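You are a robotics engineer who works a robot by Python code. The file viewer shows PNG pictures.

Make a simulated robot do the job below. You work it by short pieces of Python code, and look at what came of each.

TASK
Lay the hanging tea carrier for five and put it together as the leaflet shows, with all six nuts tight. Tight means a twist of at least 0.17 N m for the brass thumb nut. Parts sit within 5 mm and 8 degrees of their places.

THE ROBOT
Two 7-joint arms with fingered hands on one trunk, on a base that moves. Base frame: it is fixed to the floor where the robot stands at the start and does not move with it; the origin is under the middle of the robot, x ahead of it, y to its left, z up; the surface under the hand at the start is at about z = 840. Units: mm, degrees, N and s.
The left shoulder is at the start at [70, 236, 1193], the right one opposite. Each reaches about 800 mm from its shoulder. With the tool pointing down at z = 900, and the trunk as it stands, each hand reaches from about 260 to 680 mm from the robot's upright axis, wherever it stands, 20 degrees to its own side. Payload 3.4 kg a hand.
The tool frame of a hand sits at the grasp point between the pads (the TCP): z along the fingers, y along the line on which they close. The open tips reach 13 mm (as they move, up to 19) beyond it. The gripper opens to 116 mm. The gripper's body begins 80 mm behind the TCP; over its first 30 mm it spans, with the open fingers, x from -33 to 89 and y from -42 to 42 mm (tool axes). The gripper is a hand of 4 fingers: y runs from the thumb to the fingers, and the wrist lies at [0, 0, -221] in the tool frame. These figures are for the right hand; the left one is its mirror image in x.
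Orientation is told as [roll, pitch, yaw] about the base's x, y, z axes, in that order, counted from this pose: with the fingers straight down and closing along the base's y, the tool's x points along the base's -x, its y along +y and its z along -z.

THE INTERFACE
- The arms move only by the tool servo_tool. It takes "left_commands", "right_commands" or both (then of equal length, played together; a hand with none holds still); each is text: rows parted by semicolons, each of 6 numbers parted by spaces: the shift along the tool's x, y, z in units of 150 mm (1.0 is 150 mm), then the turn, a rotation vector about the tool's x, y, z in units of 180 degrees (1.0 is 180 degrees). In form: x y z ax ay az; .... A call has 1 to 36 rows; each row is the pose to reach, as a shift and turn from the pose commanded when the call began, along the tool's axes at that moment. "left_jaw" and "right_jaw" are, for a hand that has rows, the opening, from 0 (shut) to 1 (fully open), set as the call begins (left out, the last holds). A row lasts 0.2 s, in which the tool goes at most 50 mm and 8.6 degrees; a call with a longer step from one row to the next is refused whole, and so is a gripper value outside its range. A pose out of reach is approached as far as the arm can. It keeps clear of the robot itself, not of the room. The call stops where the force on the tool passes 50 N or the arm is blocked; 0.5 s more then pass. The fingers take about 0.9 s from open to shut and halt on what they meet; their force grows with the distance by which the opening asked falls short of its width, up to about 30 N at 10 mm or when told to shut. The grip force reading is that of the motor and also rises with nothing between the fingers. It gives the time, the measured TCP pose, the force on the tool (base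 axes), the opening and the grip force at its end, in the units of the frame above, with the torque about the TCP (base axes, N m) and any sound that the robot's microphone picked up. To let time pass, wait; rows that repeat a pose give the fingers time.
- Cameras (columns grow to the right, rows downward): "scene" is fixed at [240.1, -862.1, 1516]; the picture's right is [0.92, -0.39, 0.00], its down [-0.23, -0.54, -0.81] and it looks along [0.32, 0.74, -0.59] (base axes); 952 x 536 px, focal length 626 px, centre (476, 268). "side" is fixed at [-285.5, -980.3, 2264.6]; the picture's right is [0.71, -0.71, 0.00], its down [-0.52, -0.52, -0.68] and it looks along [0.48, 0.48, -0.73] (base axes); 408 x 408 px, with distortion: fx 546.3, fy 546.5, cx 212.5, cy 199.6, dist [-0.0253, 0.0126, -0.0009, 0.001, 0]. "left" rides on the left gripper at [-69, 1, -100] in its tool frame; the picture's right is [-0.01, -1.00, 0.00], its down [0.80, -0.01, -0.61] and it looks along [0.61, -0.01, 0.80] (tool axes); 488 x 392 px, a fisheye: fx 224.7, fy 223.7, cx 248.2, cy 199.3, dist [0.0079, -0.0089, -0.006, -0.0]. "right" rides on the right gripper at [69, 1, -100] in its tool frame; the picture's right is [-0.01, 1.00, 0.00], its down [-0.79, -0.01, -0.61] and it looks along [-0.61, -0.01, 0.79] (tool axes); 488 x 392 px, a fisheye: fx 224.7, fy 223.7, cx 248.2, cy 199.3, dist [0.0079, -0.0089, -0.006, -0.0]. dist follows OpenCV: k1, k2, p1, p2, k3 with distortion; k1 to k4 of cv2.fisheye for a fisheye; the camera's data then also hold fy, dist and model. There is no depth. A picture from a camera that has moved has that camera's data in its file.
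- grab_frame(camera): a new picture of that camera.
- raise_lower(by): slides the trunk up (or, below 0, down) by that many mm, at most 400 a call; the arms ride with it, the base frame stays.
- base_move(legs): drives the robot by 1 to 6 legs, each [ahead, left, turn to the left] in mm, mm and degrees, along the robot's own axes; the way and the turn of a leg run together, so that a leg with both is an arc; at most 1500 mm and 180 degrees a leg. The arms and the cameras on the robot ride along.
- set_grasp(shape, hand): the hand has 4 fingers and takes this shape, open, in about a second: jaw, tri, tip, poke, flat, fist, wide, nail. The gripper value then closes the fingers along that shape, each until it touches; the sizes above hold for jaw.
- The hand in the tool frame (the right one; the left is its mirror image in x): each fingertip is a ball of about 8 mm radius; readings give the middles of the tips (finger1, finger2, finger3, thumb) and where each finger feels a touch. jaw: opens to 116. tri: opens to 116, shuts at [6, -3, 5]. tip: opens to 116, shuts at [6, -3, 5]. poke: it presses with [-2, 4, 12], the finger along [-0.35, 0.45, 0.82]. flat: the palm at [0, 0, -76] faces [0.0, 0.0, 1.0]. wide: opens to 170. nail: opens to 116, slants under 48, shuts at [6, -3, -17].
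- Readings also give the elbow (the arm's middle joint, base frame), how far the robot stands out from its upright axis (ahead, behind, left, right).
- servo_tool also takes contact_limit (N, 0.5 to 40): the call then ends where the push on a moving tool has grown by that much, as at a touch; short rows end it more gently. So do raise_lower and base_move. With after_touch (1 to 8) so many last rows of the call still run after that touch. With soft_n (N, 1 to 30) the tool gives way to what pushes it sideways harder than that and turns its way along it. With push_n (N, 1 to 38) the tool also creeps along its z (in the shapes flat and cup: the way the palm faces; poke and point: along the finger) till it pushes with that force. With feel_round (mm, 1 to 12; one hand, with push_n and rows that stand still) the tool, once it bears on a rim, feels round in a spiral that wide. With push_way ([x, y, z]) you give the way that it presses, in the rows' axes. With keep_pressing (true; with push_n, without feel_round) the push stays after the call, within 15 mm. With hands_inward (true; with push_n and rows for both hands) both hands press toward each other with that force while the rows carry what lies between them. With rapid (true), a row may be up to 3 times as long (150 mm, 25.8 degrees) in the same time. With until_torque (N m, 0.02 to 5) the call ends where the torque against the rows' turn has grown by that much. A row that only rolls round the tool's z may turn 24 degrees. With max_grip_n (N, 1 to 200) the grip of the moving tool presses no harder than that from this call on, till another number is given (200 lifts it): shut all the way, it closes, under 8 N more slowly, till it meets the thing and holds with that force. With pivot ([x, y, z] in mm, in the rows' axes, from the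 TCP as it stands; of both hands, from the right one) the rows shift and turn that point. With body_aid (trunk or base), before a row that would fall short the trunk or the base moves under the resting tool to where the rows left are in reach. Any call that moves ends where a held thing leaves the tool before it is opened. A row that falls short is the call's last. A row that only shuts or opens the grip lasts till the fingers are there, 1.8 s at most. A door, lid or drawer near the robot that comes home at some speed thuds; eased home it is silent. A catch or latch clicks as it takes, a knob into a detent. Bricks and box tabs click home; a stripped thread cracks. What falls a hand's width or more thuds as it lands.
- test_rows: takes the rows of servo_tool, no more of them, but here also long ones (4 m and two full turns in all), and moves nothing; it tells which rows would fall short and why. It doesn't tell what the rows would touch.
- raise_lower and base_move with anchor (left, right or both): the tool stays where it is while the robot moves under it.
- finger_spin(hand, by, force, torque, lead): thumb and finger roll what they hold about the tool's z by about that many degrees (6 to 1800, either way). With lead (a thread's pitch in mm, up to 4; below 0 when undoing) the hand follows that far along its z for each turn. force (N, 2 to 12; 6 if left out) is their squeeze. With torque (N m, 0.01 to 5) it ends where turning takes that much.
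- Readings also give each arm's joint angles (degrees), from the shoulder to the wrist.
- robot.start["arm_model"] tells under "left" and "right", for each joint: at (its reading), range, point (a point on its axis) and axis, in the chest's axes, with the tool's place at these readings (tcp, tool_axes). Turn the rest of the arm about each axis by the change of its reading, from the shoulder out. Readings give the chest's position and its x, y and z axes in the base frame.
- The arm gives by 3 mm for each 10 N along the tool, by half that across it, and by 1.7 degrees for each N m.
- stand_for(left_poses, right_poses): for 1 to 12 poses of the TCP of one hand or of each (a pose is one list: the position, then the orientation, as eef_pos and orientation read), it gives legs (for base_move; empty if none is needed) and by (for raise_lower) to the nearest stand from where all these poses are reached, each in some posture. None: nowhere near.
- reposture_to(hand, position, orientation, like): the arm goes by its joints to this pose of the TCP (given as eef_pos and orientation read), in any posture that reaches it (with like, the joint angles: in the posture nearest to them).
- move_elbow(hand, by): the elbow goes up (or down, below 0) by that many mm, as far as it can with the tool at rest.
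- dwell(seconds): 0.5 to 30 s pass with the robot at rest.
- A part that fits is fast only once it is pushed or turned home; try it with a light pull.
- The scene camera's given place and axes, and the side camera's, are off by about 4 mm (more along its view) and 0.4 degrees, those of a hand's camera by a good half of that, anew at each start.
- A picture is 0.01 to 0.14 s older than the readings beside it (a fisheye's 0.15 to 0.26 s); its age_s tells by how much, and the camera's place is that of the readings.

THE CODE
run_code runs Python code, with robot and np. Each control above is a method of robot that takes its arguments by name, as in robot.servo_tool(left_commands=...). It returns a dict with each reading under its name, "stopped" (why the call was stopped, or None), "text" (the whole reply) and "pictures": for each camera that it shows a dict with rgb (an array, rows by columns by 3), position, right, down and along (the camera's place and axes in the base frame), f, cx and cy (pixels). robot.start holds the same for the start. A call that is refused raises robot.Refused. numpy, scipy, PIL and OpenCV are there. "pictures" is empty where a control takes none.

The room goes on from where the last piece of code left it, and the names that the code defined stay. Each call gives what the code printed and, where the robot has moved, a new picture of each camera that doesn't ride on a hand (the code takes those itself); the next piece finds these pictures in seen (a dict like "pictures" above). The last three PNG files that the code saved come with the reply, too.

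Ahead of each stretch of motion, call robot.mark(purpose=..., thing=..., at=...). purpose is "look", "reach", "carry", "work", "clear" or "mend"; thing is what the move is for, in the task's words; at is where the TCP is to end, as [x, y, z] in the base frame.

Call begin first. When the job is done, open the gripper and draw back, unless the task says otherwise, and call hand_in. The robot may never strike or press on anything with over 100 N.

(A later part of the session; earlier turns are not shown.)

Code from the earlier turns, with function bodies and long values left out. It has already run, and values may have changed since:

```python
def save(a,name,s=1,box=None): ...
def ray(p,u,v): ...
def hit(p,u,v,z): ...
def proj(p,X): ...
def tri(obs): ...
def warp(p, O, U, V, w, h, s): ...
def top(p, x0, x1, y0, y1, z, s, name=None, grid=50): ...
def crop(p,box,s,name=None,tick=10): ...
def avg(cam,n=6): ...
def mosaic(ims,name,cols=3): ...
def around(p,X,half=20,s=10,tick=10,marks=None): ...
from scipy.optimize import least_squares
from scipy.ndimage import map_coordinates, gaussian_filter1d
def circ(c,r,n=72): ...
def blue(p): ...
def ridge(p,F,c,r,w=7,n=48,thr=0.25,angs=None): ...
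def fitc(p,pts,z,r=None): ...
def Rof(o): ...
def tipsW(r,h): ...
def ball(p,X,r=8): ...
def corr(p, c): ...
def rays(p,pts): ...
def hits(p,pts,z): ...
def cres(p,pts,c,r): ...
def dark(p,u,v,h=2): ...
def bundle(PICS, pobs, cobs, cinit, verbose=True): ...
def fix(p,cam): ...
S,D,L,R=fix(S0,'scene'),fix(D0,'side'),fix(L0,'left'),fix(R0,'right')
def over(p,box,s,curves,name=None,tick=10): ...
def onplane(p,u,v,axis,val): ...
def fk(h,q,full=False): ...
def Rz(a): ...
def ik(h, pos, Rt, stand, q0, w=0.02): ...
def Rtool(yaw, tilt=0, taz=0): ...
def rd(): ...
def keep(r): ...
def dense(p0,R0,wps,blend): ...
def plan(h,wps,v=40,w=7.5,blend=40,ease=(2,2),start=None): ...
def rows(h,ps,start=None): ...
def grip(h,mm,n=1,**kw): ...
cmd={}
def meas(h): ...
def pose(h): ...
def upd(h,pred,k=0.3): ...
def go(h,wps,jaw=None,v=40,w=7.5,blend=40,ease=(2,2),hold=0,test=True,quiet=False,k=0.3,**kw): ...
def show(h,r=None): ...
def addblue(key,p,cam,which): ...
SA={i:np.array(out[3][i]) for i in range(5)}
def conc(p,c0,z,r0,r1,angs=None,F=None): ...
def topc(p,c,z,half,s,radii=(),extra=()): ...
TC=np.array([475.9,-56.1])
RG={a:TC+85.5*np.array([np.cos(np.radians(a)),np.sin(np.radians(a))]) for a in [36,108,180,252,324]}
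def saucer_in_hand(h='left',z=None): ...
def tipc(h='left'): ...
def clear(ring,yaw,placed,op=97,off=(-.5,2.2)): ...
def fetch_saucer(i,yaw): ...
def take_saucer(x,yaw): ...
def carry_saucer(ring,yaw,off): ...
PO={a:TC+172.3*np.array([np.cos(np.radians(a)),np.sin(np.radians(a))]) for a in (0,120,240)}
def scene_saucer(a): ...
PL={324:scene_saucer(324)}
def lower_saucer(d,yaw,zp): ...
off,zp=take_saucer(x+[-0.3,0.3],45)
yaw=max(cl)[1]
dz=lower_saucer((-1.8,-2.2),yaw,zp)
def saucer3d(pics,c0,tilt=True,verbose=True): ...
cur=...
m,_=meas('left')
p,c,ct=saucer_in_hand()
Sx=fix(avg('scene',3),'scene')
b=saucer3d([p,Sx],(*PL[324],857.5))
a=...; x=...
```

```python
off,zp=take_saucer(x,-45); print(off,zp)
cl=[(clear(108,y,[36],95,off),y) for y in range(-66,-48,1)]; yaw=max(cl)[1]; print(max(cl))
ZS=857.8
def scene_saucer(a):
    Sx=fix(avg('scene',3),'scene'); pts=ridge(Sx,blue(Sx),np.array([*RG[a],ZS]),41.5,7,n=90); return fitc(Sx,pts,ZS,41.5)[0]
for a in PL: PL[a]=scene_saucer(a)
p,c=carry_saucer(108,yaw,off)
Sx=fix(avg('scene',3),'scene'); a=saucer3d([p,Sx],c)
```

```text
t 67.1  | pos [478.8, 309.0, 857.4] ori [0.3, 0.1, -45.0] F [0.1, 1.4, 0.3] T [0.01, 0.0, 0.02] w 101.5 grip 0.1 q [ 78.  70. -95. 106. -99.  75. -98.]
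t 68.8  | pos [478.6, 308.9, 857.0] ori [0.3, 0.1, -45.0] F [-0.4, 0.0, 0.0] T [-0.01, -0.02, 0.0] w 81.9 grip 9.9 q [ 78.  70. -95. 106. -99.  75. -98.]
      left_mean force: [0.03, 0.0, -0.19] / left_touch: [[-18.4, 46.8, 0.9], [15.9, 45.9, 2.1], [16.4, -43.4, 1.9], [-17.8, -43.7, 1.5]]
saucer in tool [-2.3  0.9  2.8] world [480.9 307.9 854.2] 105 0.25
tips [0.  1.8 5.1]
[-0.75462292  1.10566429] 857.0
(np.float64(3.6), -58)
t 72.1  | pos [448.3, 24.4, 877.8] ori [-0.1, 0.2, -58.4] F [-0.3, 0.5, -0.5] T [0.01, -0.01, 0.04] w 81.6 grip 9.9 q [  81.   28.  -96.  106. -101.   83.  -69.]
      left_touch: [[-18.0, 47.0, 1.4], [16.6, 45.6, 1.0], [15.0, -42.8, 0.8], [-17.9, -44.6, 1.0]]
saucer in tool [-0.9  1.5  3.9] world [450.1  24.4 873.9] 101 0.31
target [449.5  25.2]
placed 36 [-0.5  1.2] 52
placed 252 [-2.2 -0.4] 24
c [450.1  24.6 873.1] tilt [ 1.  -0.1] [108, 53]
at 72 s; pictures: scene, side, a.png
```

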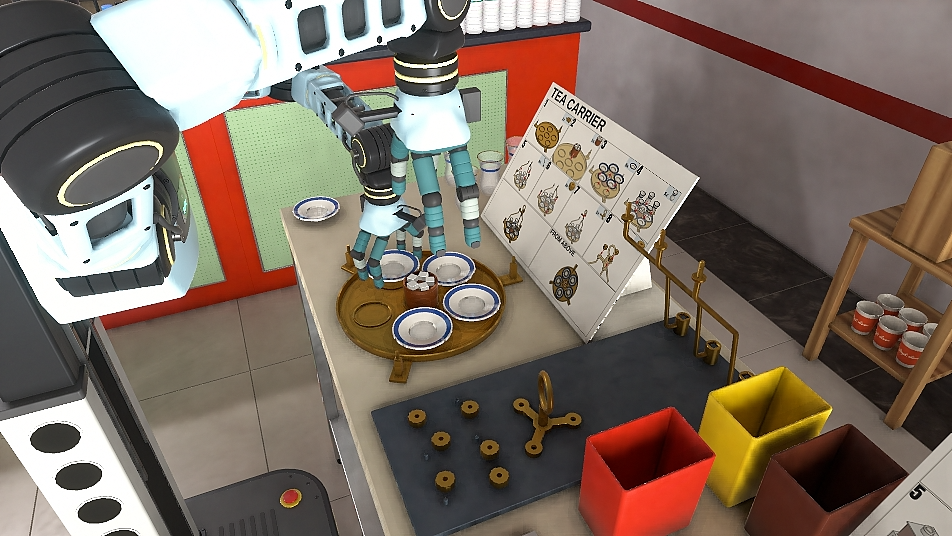

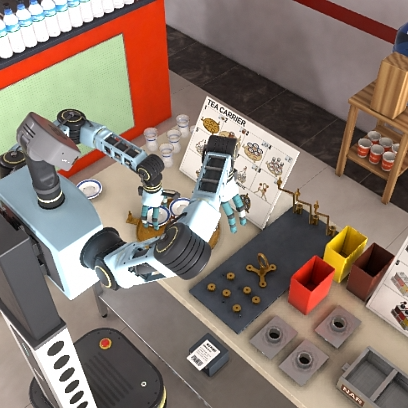

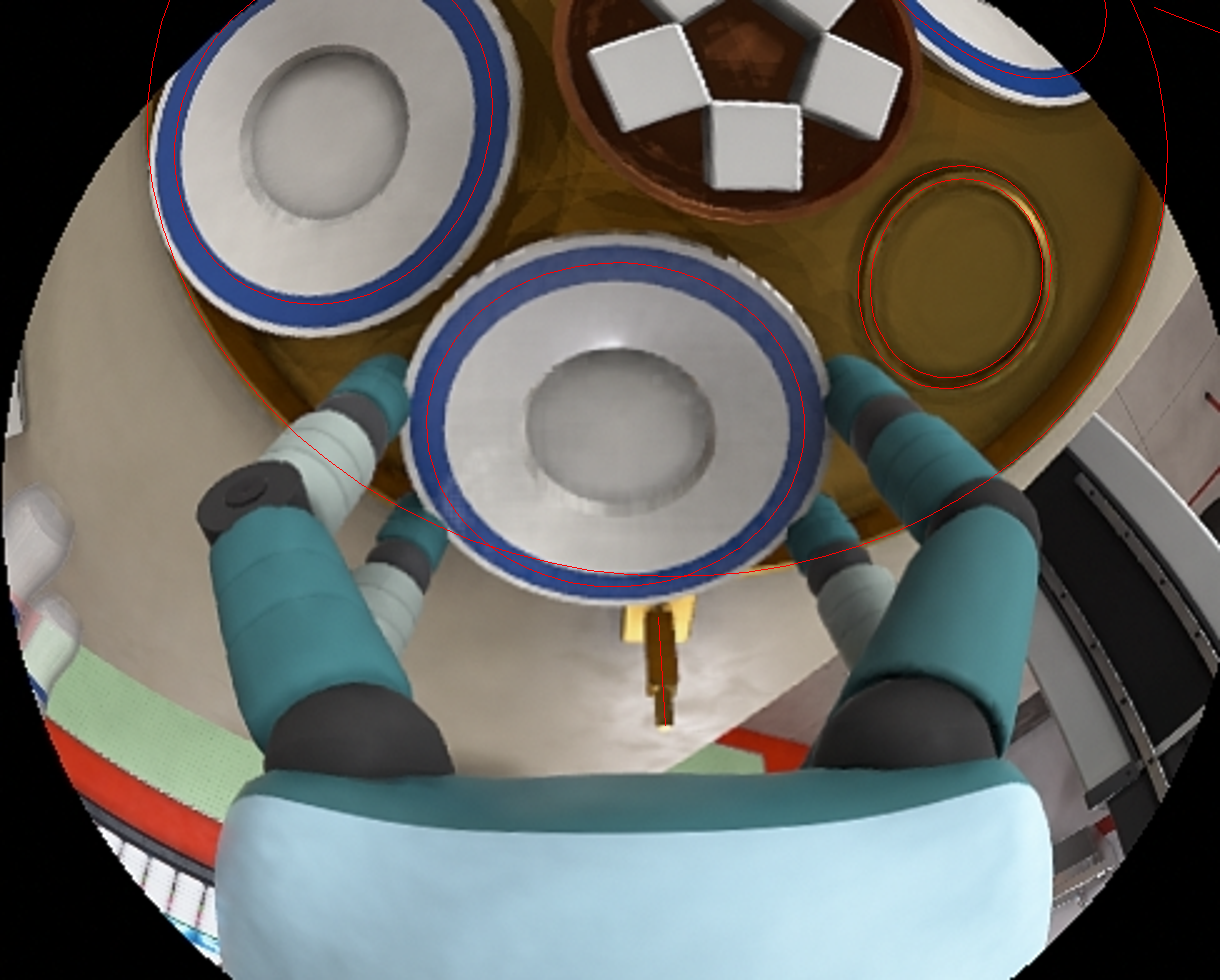

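```python
P108=p
dz=lower_saucer((-0.8,0.6),yaw,zp); print('dz',dz)
p,c,ct=saucer_in_hand(); Sx=fix(avg('scene',3),'scene'); a=saucer3d([p,Sx],c); b=saucer3d([p,Sx],(*PL[36],857.5))
if a[2]-b[2]<1.3:
    robot.mark(purpose='clear',thing='saucer',at=[450,25,925])
    grip('left',95)
    Rt=Rtool(0,22,180); pin=np.array([-17,-0.5,5.])
    t=np.array([*SA[1],852.5])-Rt@pin
    robot.mark(purpose='reach',thing='saucer',at=t.round().tolist())
    m,_=pose('left')
    go('left',[((m[0],m[1],925),None,30),((t[0],t[1],925),Rt,30),((t[0],t[1],885),None)],v=42)
    keep(robot.set_grasp(shape='tip',hand='left'))
    q=fix(avg('left',2),'left')
    pts=ridge(q,blue(q),np.array([*SA[1],853.5]),41.5,6,n=120); x,e,n=fitc(q,pts,853.5,41.5); print('saucer seen',x.round(1),'model',SA[1].round(1),n)
    for a in (36,324,252,108): PL[a]=scene_saucer(a)
    print({a:(g-RG[a]).round(1) for a,g in PL.items()})
    over(q,(0,0,488,392),2,[circ((*x,853.2),41.5)],'a.png',0); G3=q
```

```text
t 74.0 STOP:stopped in row 6 (left hand): the force on the tool changed by as much as was asked; the commanded pose now lies on the row's line, as far along as the tool got | pos [445.8, 25.1, 860.3] ori [0.2, -0.2, -57.9] F [-0.1, -0.8, -0.5] T [0.06, 0.01, 0.04] w 81.5 grip 10.2 q [  79.   28.  -97.  106. -103.   81.  -69.]
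      left_touch: [[-17.4, 47.0, 0.8], [15.6, 45.8, 1.3], [14.5, -42.3, 0.6], [-17.9, -42.8, 1.3]]
dz 3.2999999999999545
saucer in tool [-2.1  2.4  3.7] world [449.   24.6 856.6] 80 0.34
c [449.2  24.5 856.8] tilt [-0.1  0.2] [108, 40]
c [544.5  -3.  857.2] tilt [-0.9 -1.8] [76, 67]
t 75.5  | pos [447.4, 25.5, 860.4] ori [0.2, -0.2, -57.7] F [0.5, 0.2, -0.2] T [0.0, 0.01, -0.01] w 96.0 grip 0.0 q [  79.   28.  -97.  106. -103.   81.  -69.]
      left_mean force: [-0.21, -0.06, -0.03]
t 79.3  | pos [356.3, 310.6, 884.9] ori [-0.1, 22.2, 0.0] F [-0.6, 0.2, 0.2] T [0.0, 0.02, 0.0] w 96.0 grip 0.1 q [ 76.  78. -93. 116. -86.  94. -52.]
saucer seen [369.8 307.4] model [370.1 308.1] 120
{324: array([ 1.4, -1.4]), 36: array([0. , 2.3]), 252: array([1. , 0.9]), 108: array([-0.4, -2.4])}
at 80 s; pictures: scene, side, a.png
```

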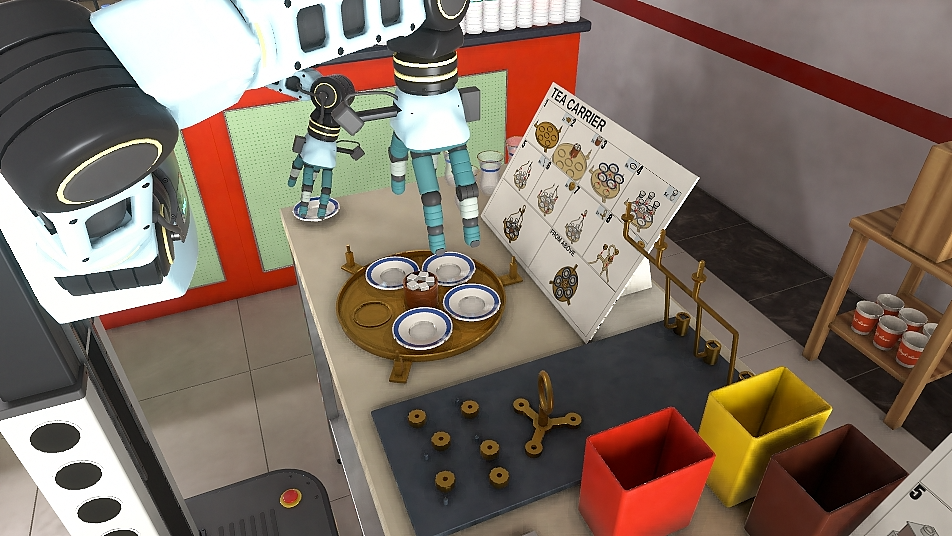

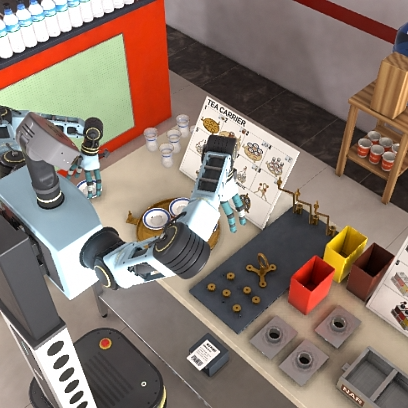

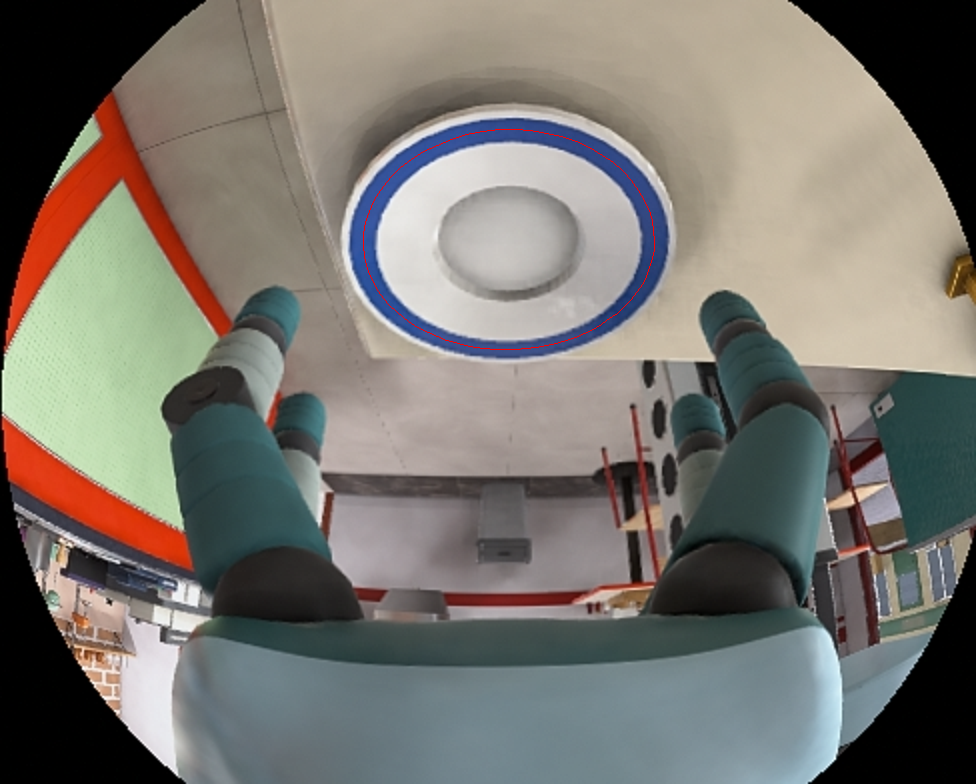

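```python
t=np.array([*x,852.3])-Rt@pin
m,_=meas('left'); cmd['left']=(m,pose('left')[1])
go('left',[((t[0],t[1],875),Rt,6),(t,None)],jaw=106,v=14,ease=(1,1))
print(rd()['left_fingertips']); print(tipsW(rd(),'left').round(1))
q=fix(avg('left',2),'left'); Sx=fix(avg('scene',3),'scene'); a=saucer3d([q,Sx],(*x,853.5))
over(q,(0,0,488,392),2,[circ(a[:3],41.5)],'a.png',0)
```

```text
t 81.3  | pos [356.2, 307.9, 863.4] ori [-0.1, 22.2, 0.0] F [0.2, 0.0, 0.1] T [0.01, 0.0, 0.0] w 106.5 grip 0.1 q [ 74.  77. -94. 114. -88.  91. -52.]
[[-19.3, 58.5, 4.9], [19.6, 59.2, 4.9], [19.3, -58.5, 5.3], [-18.7, -59.7, 4.5]]
[[372.2 366.4 851.5]
 [336.2 367.1 866.2]
 [336.4 249.4 865.9]
 [371.9 248.2 852.3]]
c [369.2 306.8 853.1] tilt [-0.7 -0.7] [118, 42]
at 81 s; pictures: scene, side, a.png
```

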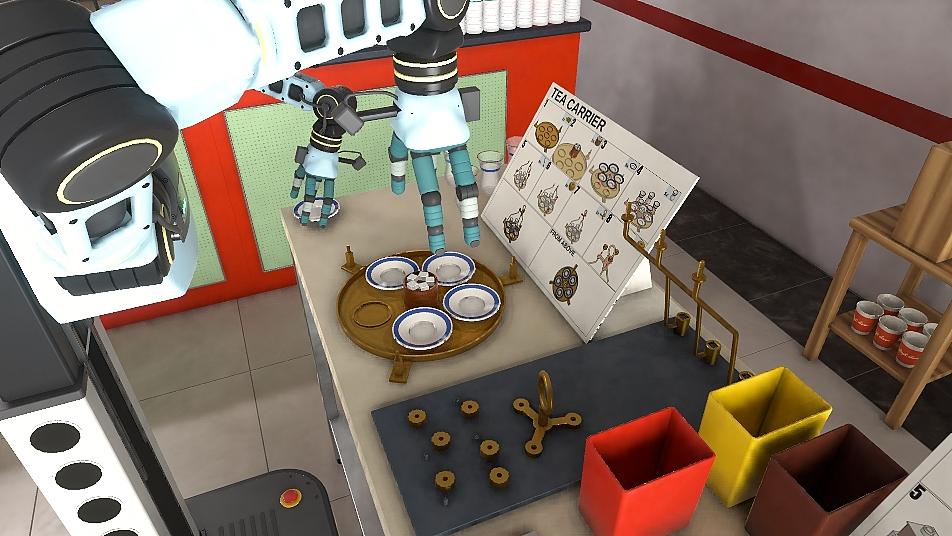

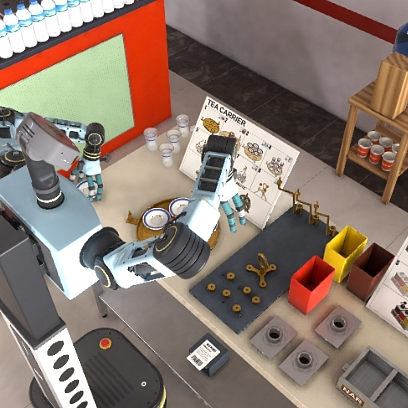

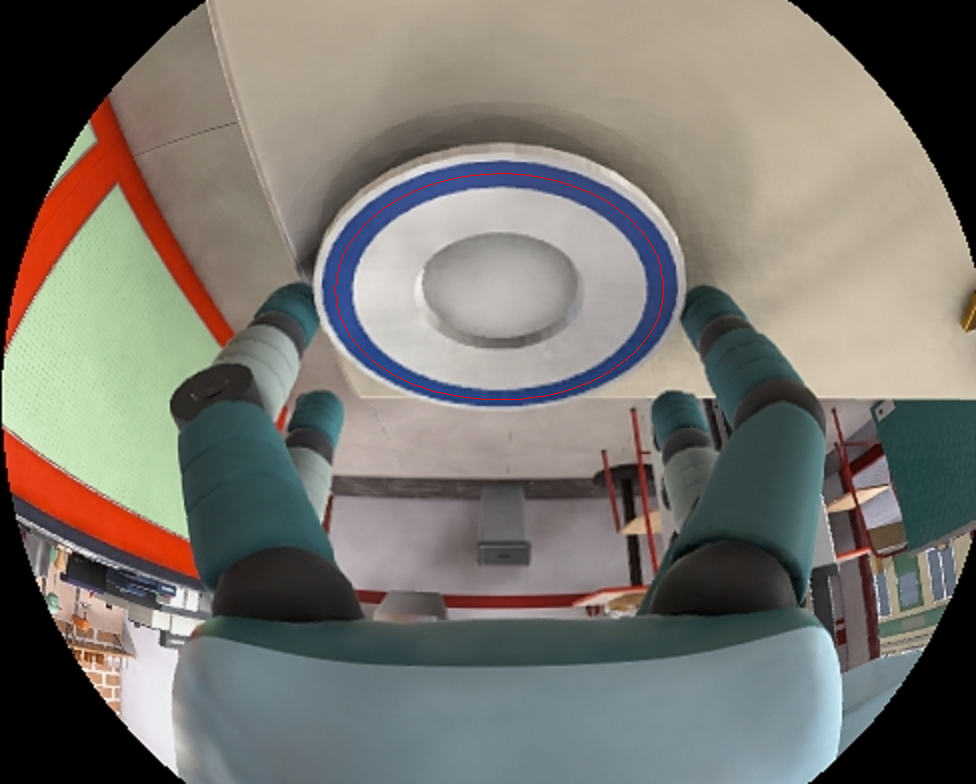

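```python
m,_=meas('left'); cmd['left']=(m,pose('left')[1])
go('left',[((m[0]-2.6,m[1]-0.4,m[2]+0.3),None)],v=5,ease=(0,0))
grip('left',80,max_grip_n=12)
print(rd()['left_fingertips']); print(tipsW(rd(),'left').round(1)); zp=meas('left')[0][2]
q=fix(avg('left',2),'left'); Sx=fix(avg('scene',3),'scene'); a=saucer3d([q,Sx],(*x,853.5))
over(q,(0,0,488,392),2,[circ(a[:3],41.5)],'a.png',0)
```

```text
t 81.9  | pos [354.6, 306.8, 864.7] ori [-0.1, 21.9, 0.0] F [-0.1, 0.0, -0.2] T [0.0, -0.03, 0.01] w 106.1 grip 0.0 q [ 74.  77. -94. 115. -88.  91. -52.]
t 83.2  | pos [354.5, 306.7, 864.6] ori [0.1, 22.0, 0.1] F [-0.2, -0.4, 0.1] T [-0.01, 0.02, -0.01] w 73.5 grip 5.5 q [ 74.  77. -94. 115. -88.  91. -52.]
      left_mean force: [0.04, -0.14, 0.05] / left_touch: [[-17.4, 48.9, 0.4], [13.3, 34.1, 14.8], -, [-18.0, -47.9, 0.2]]
[[-19.1, 54.5, 4.6], [18.5, 32.7, 6.3], [19.1, -30.0, 6.7], [-19.0, -52.2, 4.7]]
[[370.4 361.2 853.3]
 [335.  339.4 865.7]
 [334.3 276.7 865.5]
 [370.4 254.5 853. ]]
c [369.1 306.  854.7] tilt [-1.1 -0.1] [116, 37]
at 83 s; pictures: scene, side, a.png
```

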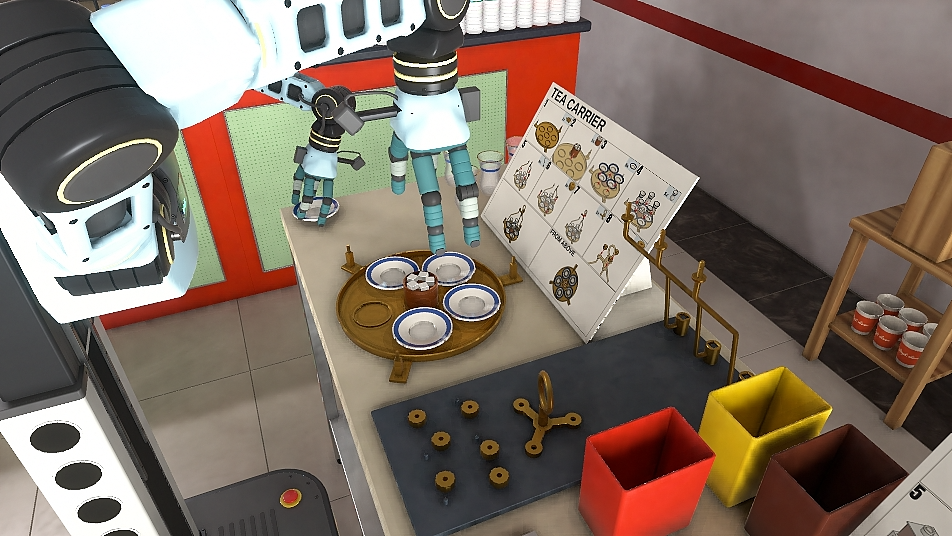

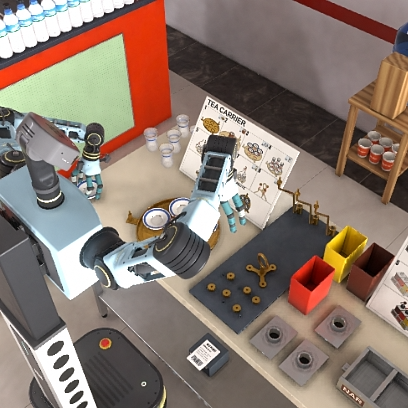

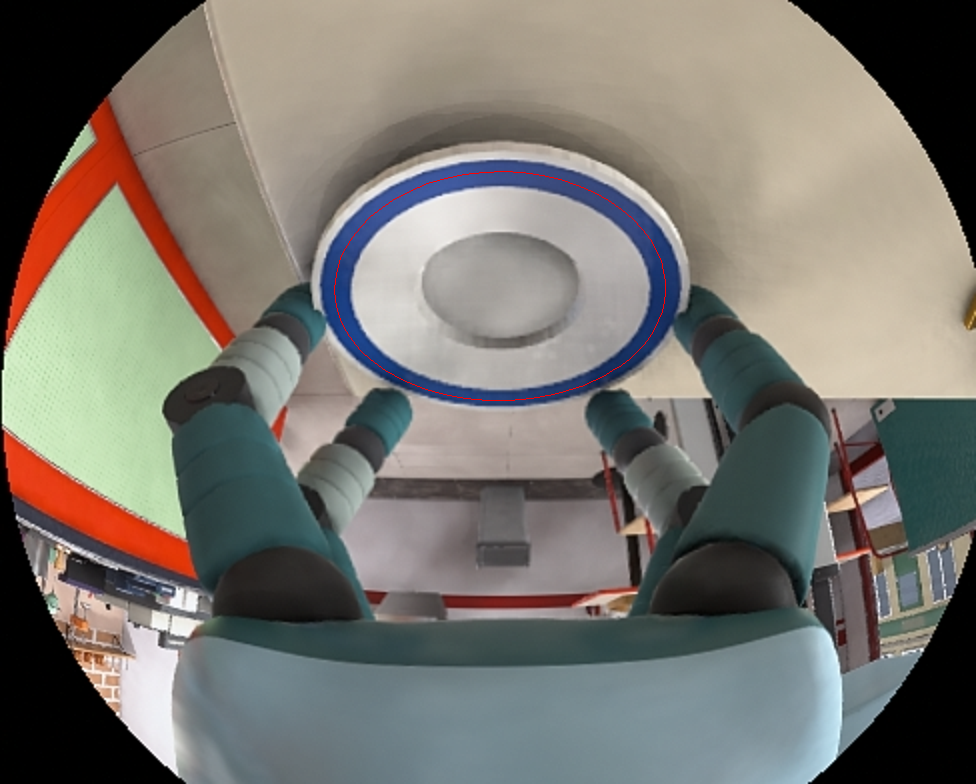

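```python
m,_=meas('left'); cmd['left']=(m,pose('left')[1]); rel=a[:3]-m
t=np.array([*RG[180],0])-rel
robot.mark(purpose='carry',thing='saucer',at=[round(t[0]),round(t[1]),868])
go('left',[((m[0],m[1],935),None,35),((t[0],t[1],935),Rt,30),((t[0],t[1],883),None)],v=32,ease=(3,3))
print(tipsW(rd(),'left').round(1))
p=fix(avg('left',2),'left'); Sx=fix(avg('scene',3),'scene'); a=saucer3d([p,Sx],meas('left')[0]+rel); print('target',RG[180])
for k in (108,252): saucer3d([p,Sx],(*PL[k],ZS))
cur=[circ(a[:3],41.5),circ((*TC,853),141),circ((*RG[180],843),29)]+[circ((*g,ZS),41.5) for g in PL.values()]+[np.array([[*g,843],[*g,888]]) for g in PO.values()]
over(p,(0,0,488,320),3,cur,'a.png',0)
```

```text
t 88.3  | pos [375.2, -54.9, 883.2] ori [0.1, 22.0, 0.1] F [-0.4, 0.0, -0.9] T [0.0, 0.01, 0.01] w 83.2 grip 9.8 q [ 80.  12. -95.  91. -79.  87. -11.]
      left_touch: [[-16.8, 48.3, -1.6], -, -, [-16.7, -45.9, -1.5]]
[[ 391.5   -1.9  872.5]
 [ 355.2   -9.6  886.2]
 [ 356.   -98.7  885.7]
 [ 390.4 -106.1  871.3]]
c [385.8 -55.4 875.4] tilt [-9.2 -0.9] [52, 30]
target [390.4 -56.1]
c [448.2  20.7 860.3] tilt [0.4 1.6] [53, 23]
c [ 449.7 -137.6  858.5] tilt [-1.3 -0.7] [33, 86]
at 88 s; pictures: scene, side, a.png
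```

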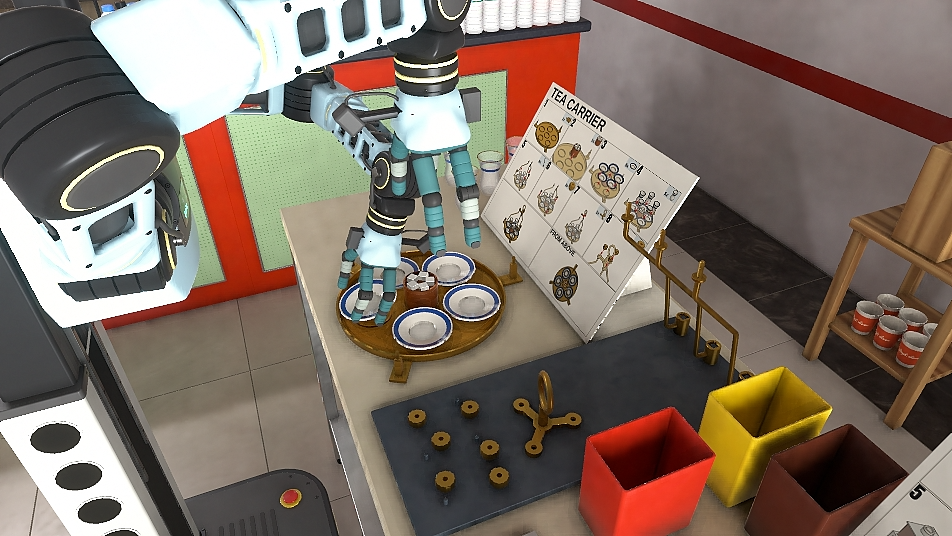

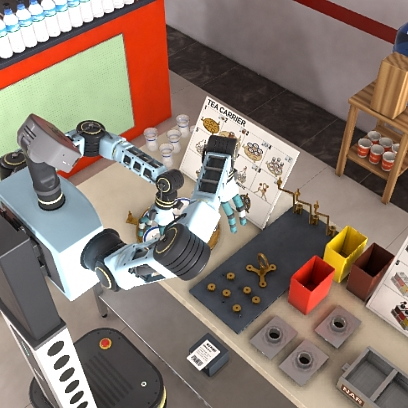

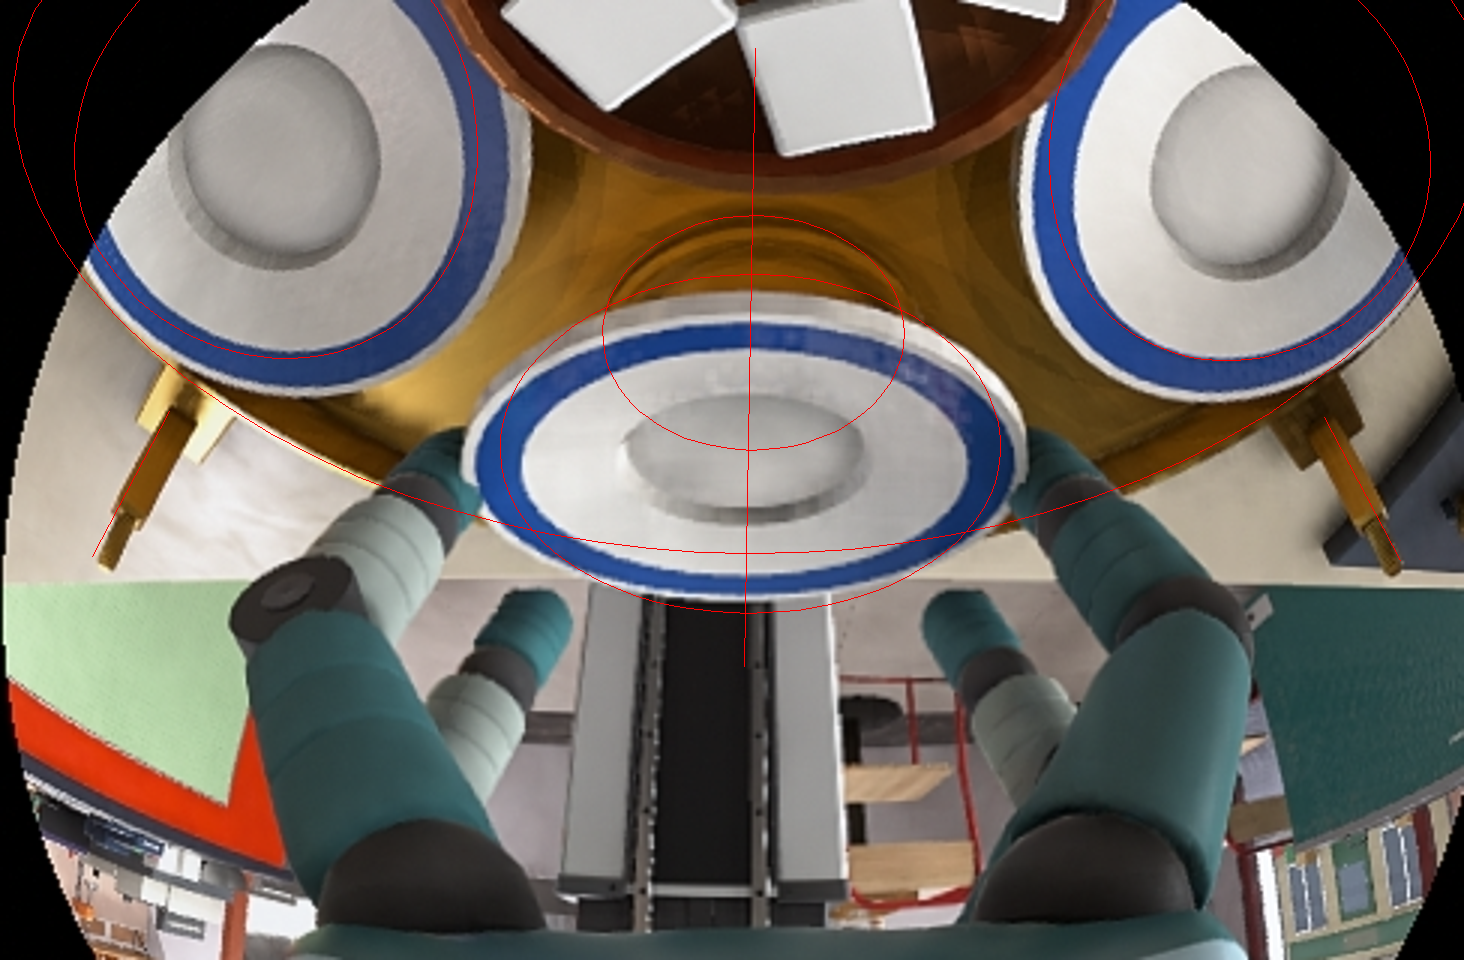

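```python
def circ3(c,n,r,N=72):
    n=np.array(n,float); n/=np.linalg.norm(n); u=np.cross(n,[0,1,0.01]); u/=np.linalg.norm(u); v=np.cross(n,u); t=np.linspace(0,2*np.pi,N+1)
    return np.array(c)+r*(np.cos(t)[:,None]*u+np.sin(t)[:,None]*v)
def ridge3(p,F,c,n,r,w=7,N=120,thr=.25):
    A=circ3(c,n,r-w,N)[:-1]; B=circ3(c,n,r+w,N)[:-1]; out=[]; ts=np.linspace(0,1,57)[:,None]
    for a,b in zip(A,B):
        q=proj(p,a+(b-a)*ts)
        if q.min()<1 or q[:,0].max()>F.shape[1]-2 or q[:,1].max()>F.shape[0]-2: continue
        f=map_coordinates(F,[q[:,1],q[:,0]],order=1); k=f.argmax()
        if f[k]<thr or k<3 or k>53 or max(f[0],f[-1])>.5*f[k]: continue
        wv=np.clip(f-.5*f[k],0,None); out.append((q*wv[:,None]).sum(0)/wv.sum())
    return np.array(out)
def fit3(obs,a0,r):
    def f(a):
        n=np.array([a[3],a[4],1.]); n/=np.linalg.norm(n); res=[]
        for p,q in obs:
            d=rays(p,q); o=np.array(p['position']); X=o+d*(((a[:3]-o)@n)/(d@n))[:,None]
            res.append((np.linalg.norm(X-a[:3],axis=1)-r)/np.sqrt(len(q))*5)
        return np.concatenate(res+[a[3:]*.3])
    return least_squares(f,a0,loss='soft_l1',f_scale=.2).x
a=np.array([388,-55.4,876,-.3,0])
for it in range(3):
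    obs=[(q,ridge3(q,blue(q),a[:3],[a[3],a[4],1],41.5)) for q in (p,Sx)]; a=fit3([o for o in obs if len(o[1])>8],a,41.5)
    print(a[:3].round(1),np.degrees(np.arctan(a[3:])).round(1),[len(o[1]) for o in obs])
mosaic([over(p,(120,60,380,220),3,[circ3(a[:3],[a[3],a[4],1],41.5)]),over(Sx,(325,265,415,335),8,[circ3(a[:3],[a[3],a[4],1],41.5)])],'a.png',2)
```

```text
[385.  -54.6 875.8] [-14.   -0.1] [71, 25]
[384.5 -54.8 875.8] [-13.2  -0.1] [79, 57]
[384.6 -55.  876. ] [-13.1  -0. ] [83, 54]
at 88 s; pictures: a.png
```

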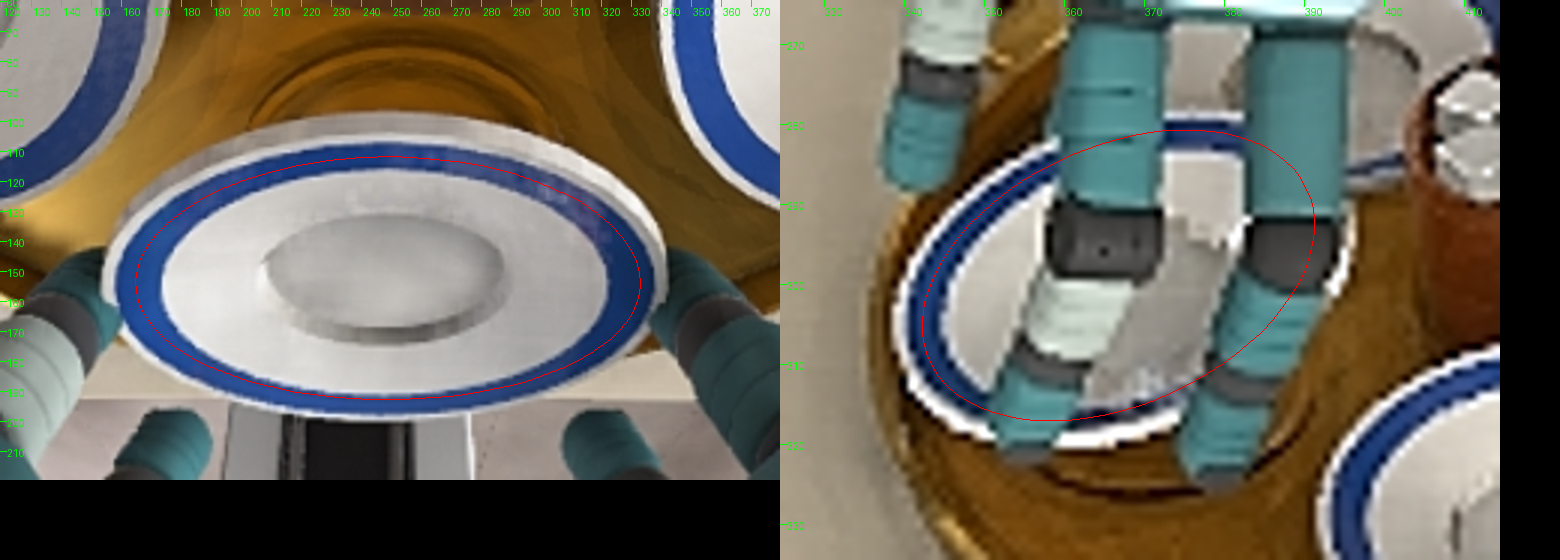

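```python
m,_=meas('left'); cmd['left']=(m,pose('left')[1])
go('left',[((m[0]+3,m[1]-1.5,m[2]-6),None,3),((m[0]+3,m[1]-1.5,m[2]-13),None,2),((m[0]+4.5,m[1]-1.5,m[2]-20),None)],v=3.5,ease=(0,0),contact_limit=2.5)
print(tipsW(rd(),'left').round(1))
p=fix(avg('left',2),'left'); Sx=fix(avg('scene',3),'scene')
a=np.array([389,-56.4,859,-.05,0])
for it in range(3):
    obs=[(q,ridge3(q,blue(q),a[:3],[a[3],a[4],1],41.5)) for q in (p,Sx)]; a=fit3([o for o in obs if len(o[1])>8],a,41.5)
print(a[:3].round(1),np.degrees(np.arctan(a[3:])).round(1),[len(o[1]) for o in obs])
cur=[circ3(a[:3],[a[3],a[4],1],41.5),circ((*TC,853),141)]+[circ((*g,ZS),41.5) for g in PL.values()]+[np.array([[*g,843],[*g,888]]) for g in PO.values()]
over(p,(0,0,488,320),3,cur,'a.png',0)
```

```text
t 90.2 STOP:stopped in row 6 (left hand): the force on the tool changed by as much as was asked; the commanded pose now lies on the row's line, as far along as the tool got | pos [379.1, -56.6, 865.2] ori [0.2, 22.1, 0.1] F [0.2, 1.6, 1.2] T [0.02, 0.05, 0.01] w 77.3 grip 4.5 q [ 78.  11. -96.  88. -80.  86. -13.]
      left_touch: [[-16.9, 47.8, -2.8], [15.0, 40.3, 11.1], -, [-15.8, -46.5, -2.5]]
[[ 395.4   -3.6  854.5]
 [ 359.5  -16.2  868. ]
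 [ 359.6  -97.6  867.4]
 [ 394.4 -106.3  854.7]]
[388.6 -55.9 859.8] [-4.6  0.1] [120, 53]
at 90 s; pictures: scene, side, a.png
```

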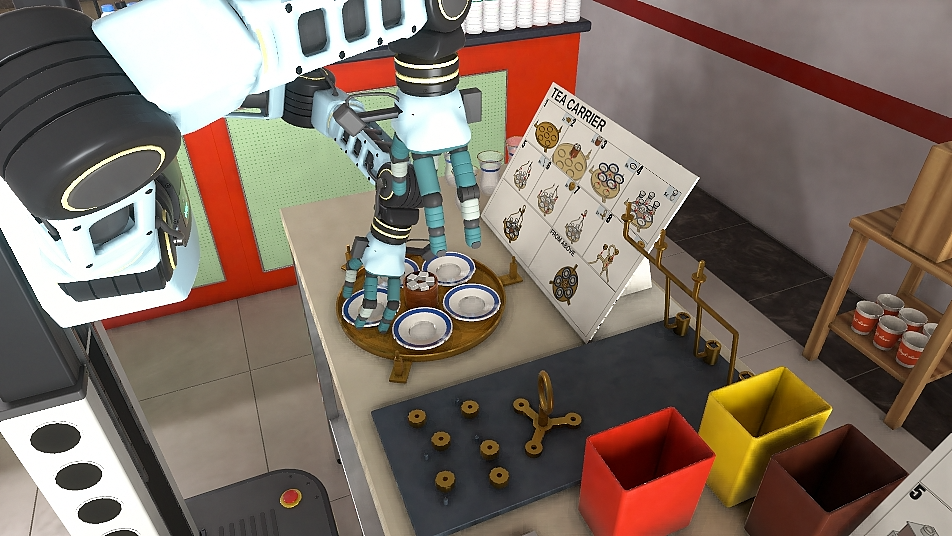

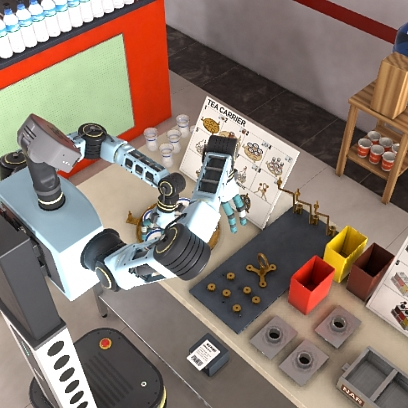

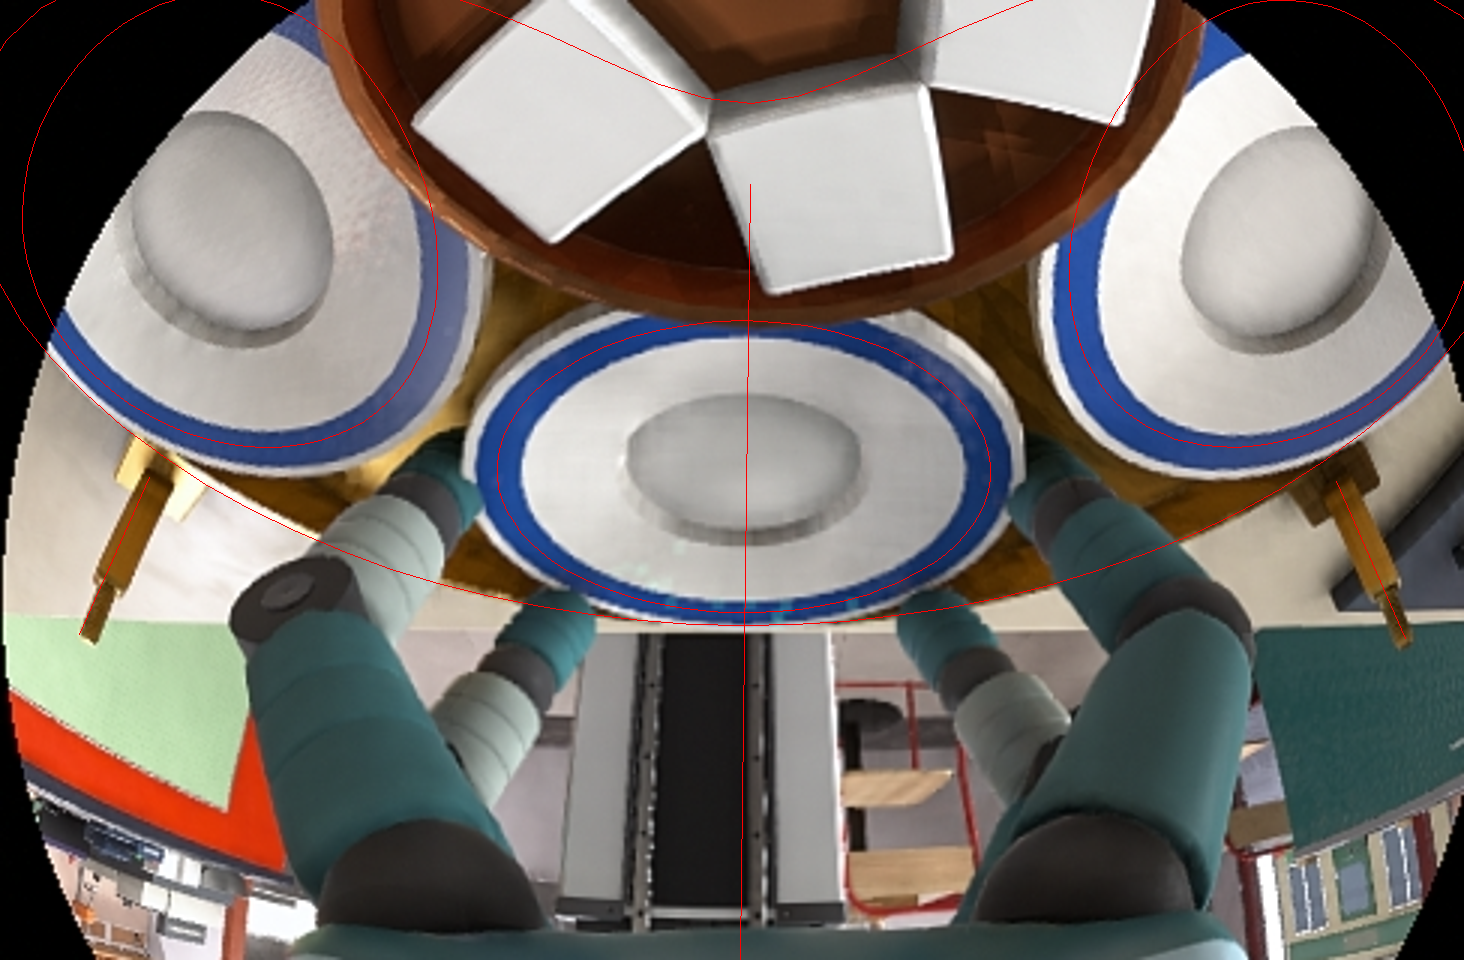

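```python
robot.mark(purpose='clear',thing='saucer',at=[376,-56,930])
grip('left',104)
print(tipsW(rd(),'left').round(1))
m,_=meas('left'); cmd['left']=(m,pose('left')[1])
robot.mark(purpose='reach',thing='tea glass',at=[666,209,915])
go('left',[((m[0]-2,m[1],m[2]+15),None,5),((m[0]-2,m[1],960),None,50),((615,215,1010),Rtool(0))],v=42,ease=(3,2))
keep(robot.set_grasp(shape='jaw',hand='left'))
Sx=fix(avg('scene',4),'scene'); Dx=fix(avg('side',4),'side'); L7=fix(avg('left',3),'left')
for k in RG:
    a=np.array([*RG[k],ZS,0,0])
    for it in range(2):
        obs=[(q,ridge3(q,blue(q),a[:3],[a[3],a[4],1],41.5)) for q in (L7,Sx)]; a=fit3([o for o in obs if len(o[1])>8],a,41.5)
    print(k,(a[:2]-RG[k]).round(1),a[2].round(1),np.degrees(np.arctan(a[3:])).round(1),[len(o[1]) for o in obs]); PL[k]=scene_saucer(k); print('    ',(PL[k]-RG[k]).round(1))
over(Sx,(325,235,530,390),6,[circ((*g,ZS),41.5) for g in RG.values()],'a.png')
crop(L7,(0,0,488,392),2.5,'b.png',0)
print('counter',hit(S,200,305,0).round(),hit(S,100,330,0).round())
```

```text
t 91.7  | pos [378.6, -56.2, 865.3] ori [0.1, 22.0, 0.1] F [-0.1, -0.6, 0.5] T [0.0, -0.02, 0.0] w 104.8 grip 0.0 q [ 78.  11. -96.  89. -80.  86. -13.]
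      left_mean force: [0.07, -0.13, 0.55]
[[ 394.     3.7  853.5]
 [ 359.7    4.2  869.3]
 [ 359.2 -114.1  867.7]
 [ 394.7 -116.   852.8]]
t 95.1  | pos [617.4, 214.5, 1010.3] ori [0.1, 0.1, 0.0] F [-0.4, 0.0, 0.5] T [-0.02, 0.04, 0.02] w 104.6 grip 0.1 q [ 94.  37. -87.  70. -89.  96. -57.]
36 [-1.2  1.6] 858.1 [-1.2 -1.6] [65, 75]
     [-0.1  2. ]
108 [-0.2  0. ] 856.6 [-0.8  0.7] [12, 79]
     [-0.3 -2.3]
180 [-0.7 -0.6] 858.5 [ 0.1 -0.1] [0, 114]
     [-0.6  0.3]
252 [-0.1 -0.4] 858.4 [-0.  -1.6] [73, 88]
     [0.9 0.8]
324 [ 0.5 -0.6] 857.6 [-0.   0.2] [120, 102]
     [ 1.4 -1.4]
counter [ -14. 1259.    0.] [-358. 1250.    0.]
at 96 s; pictures: scene, side, a.png, b.png
```

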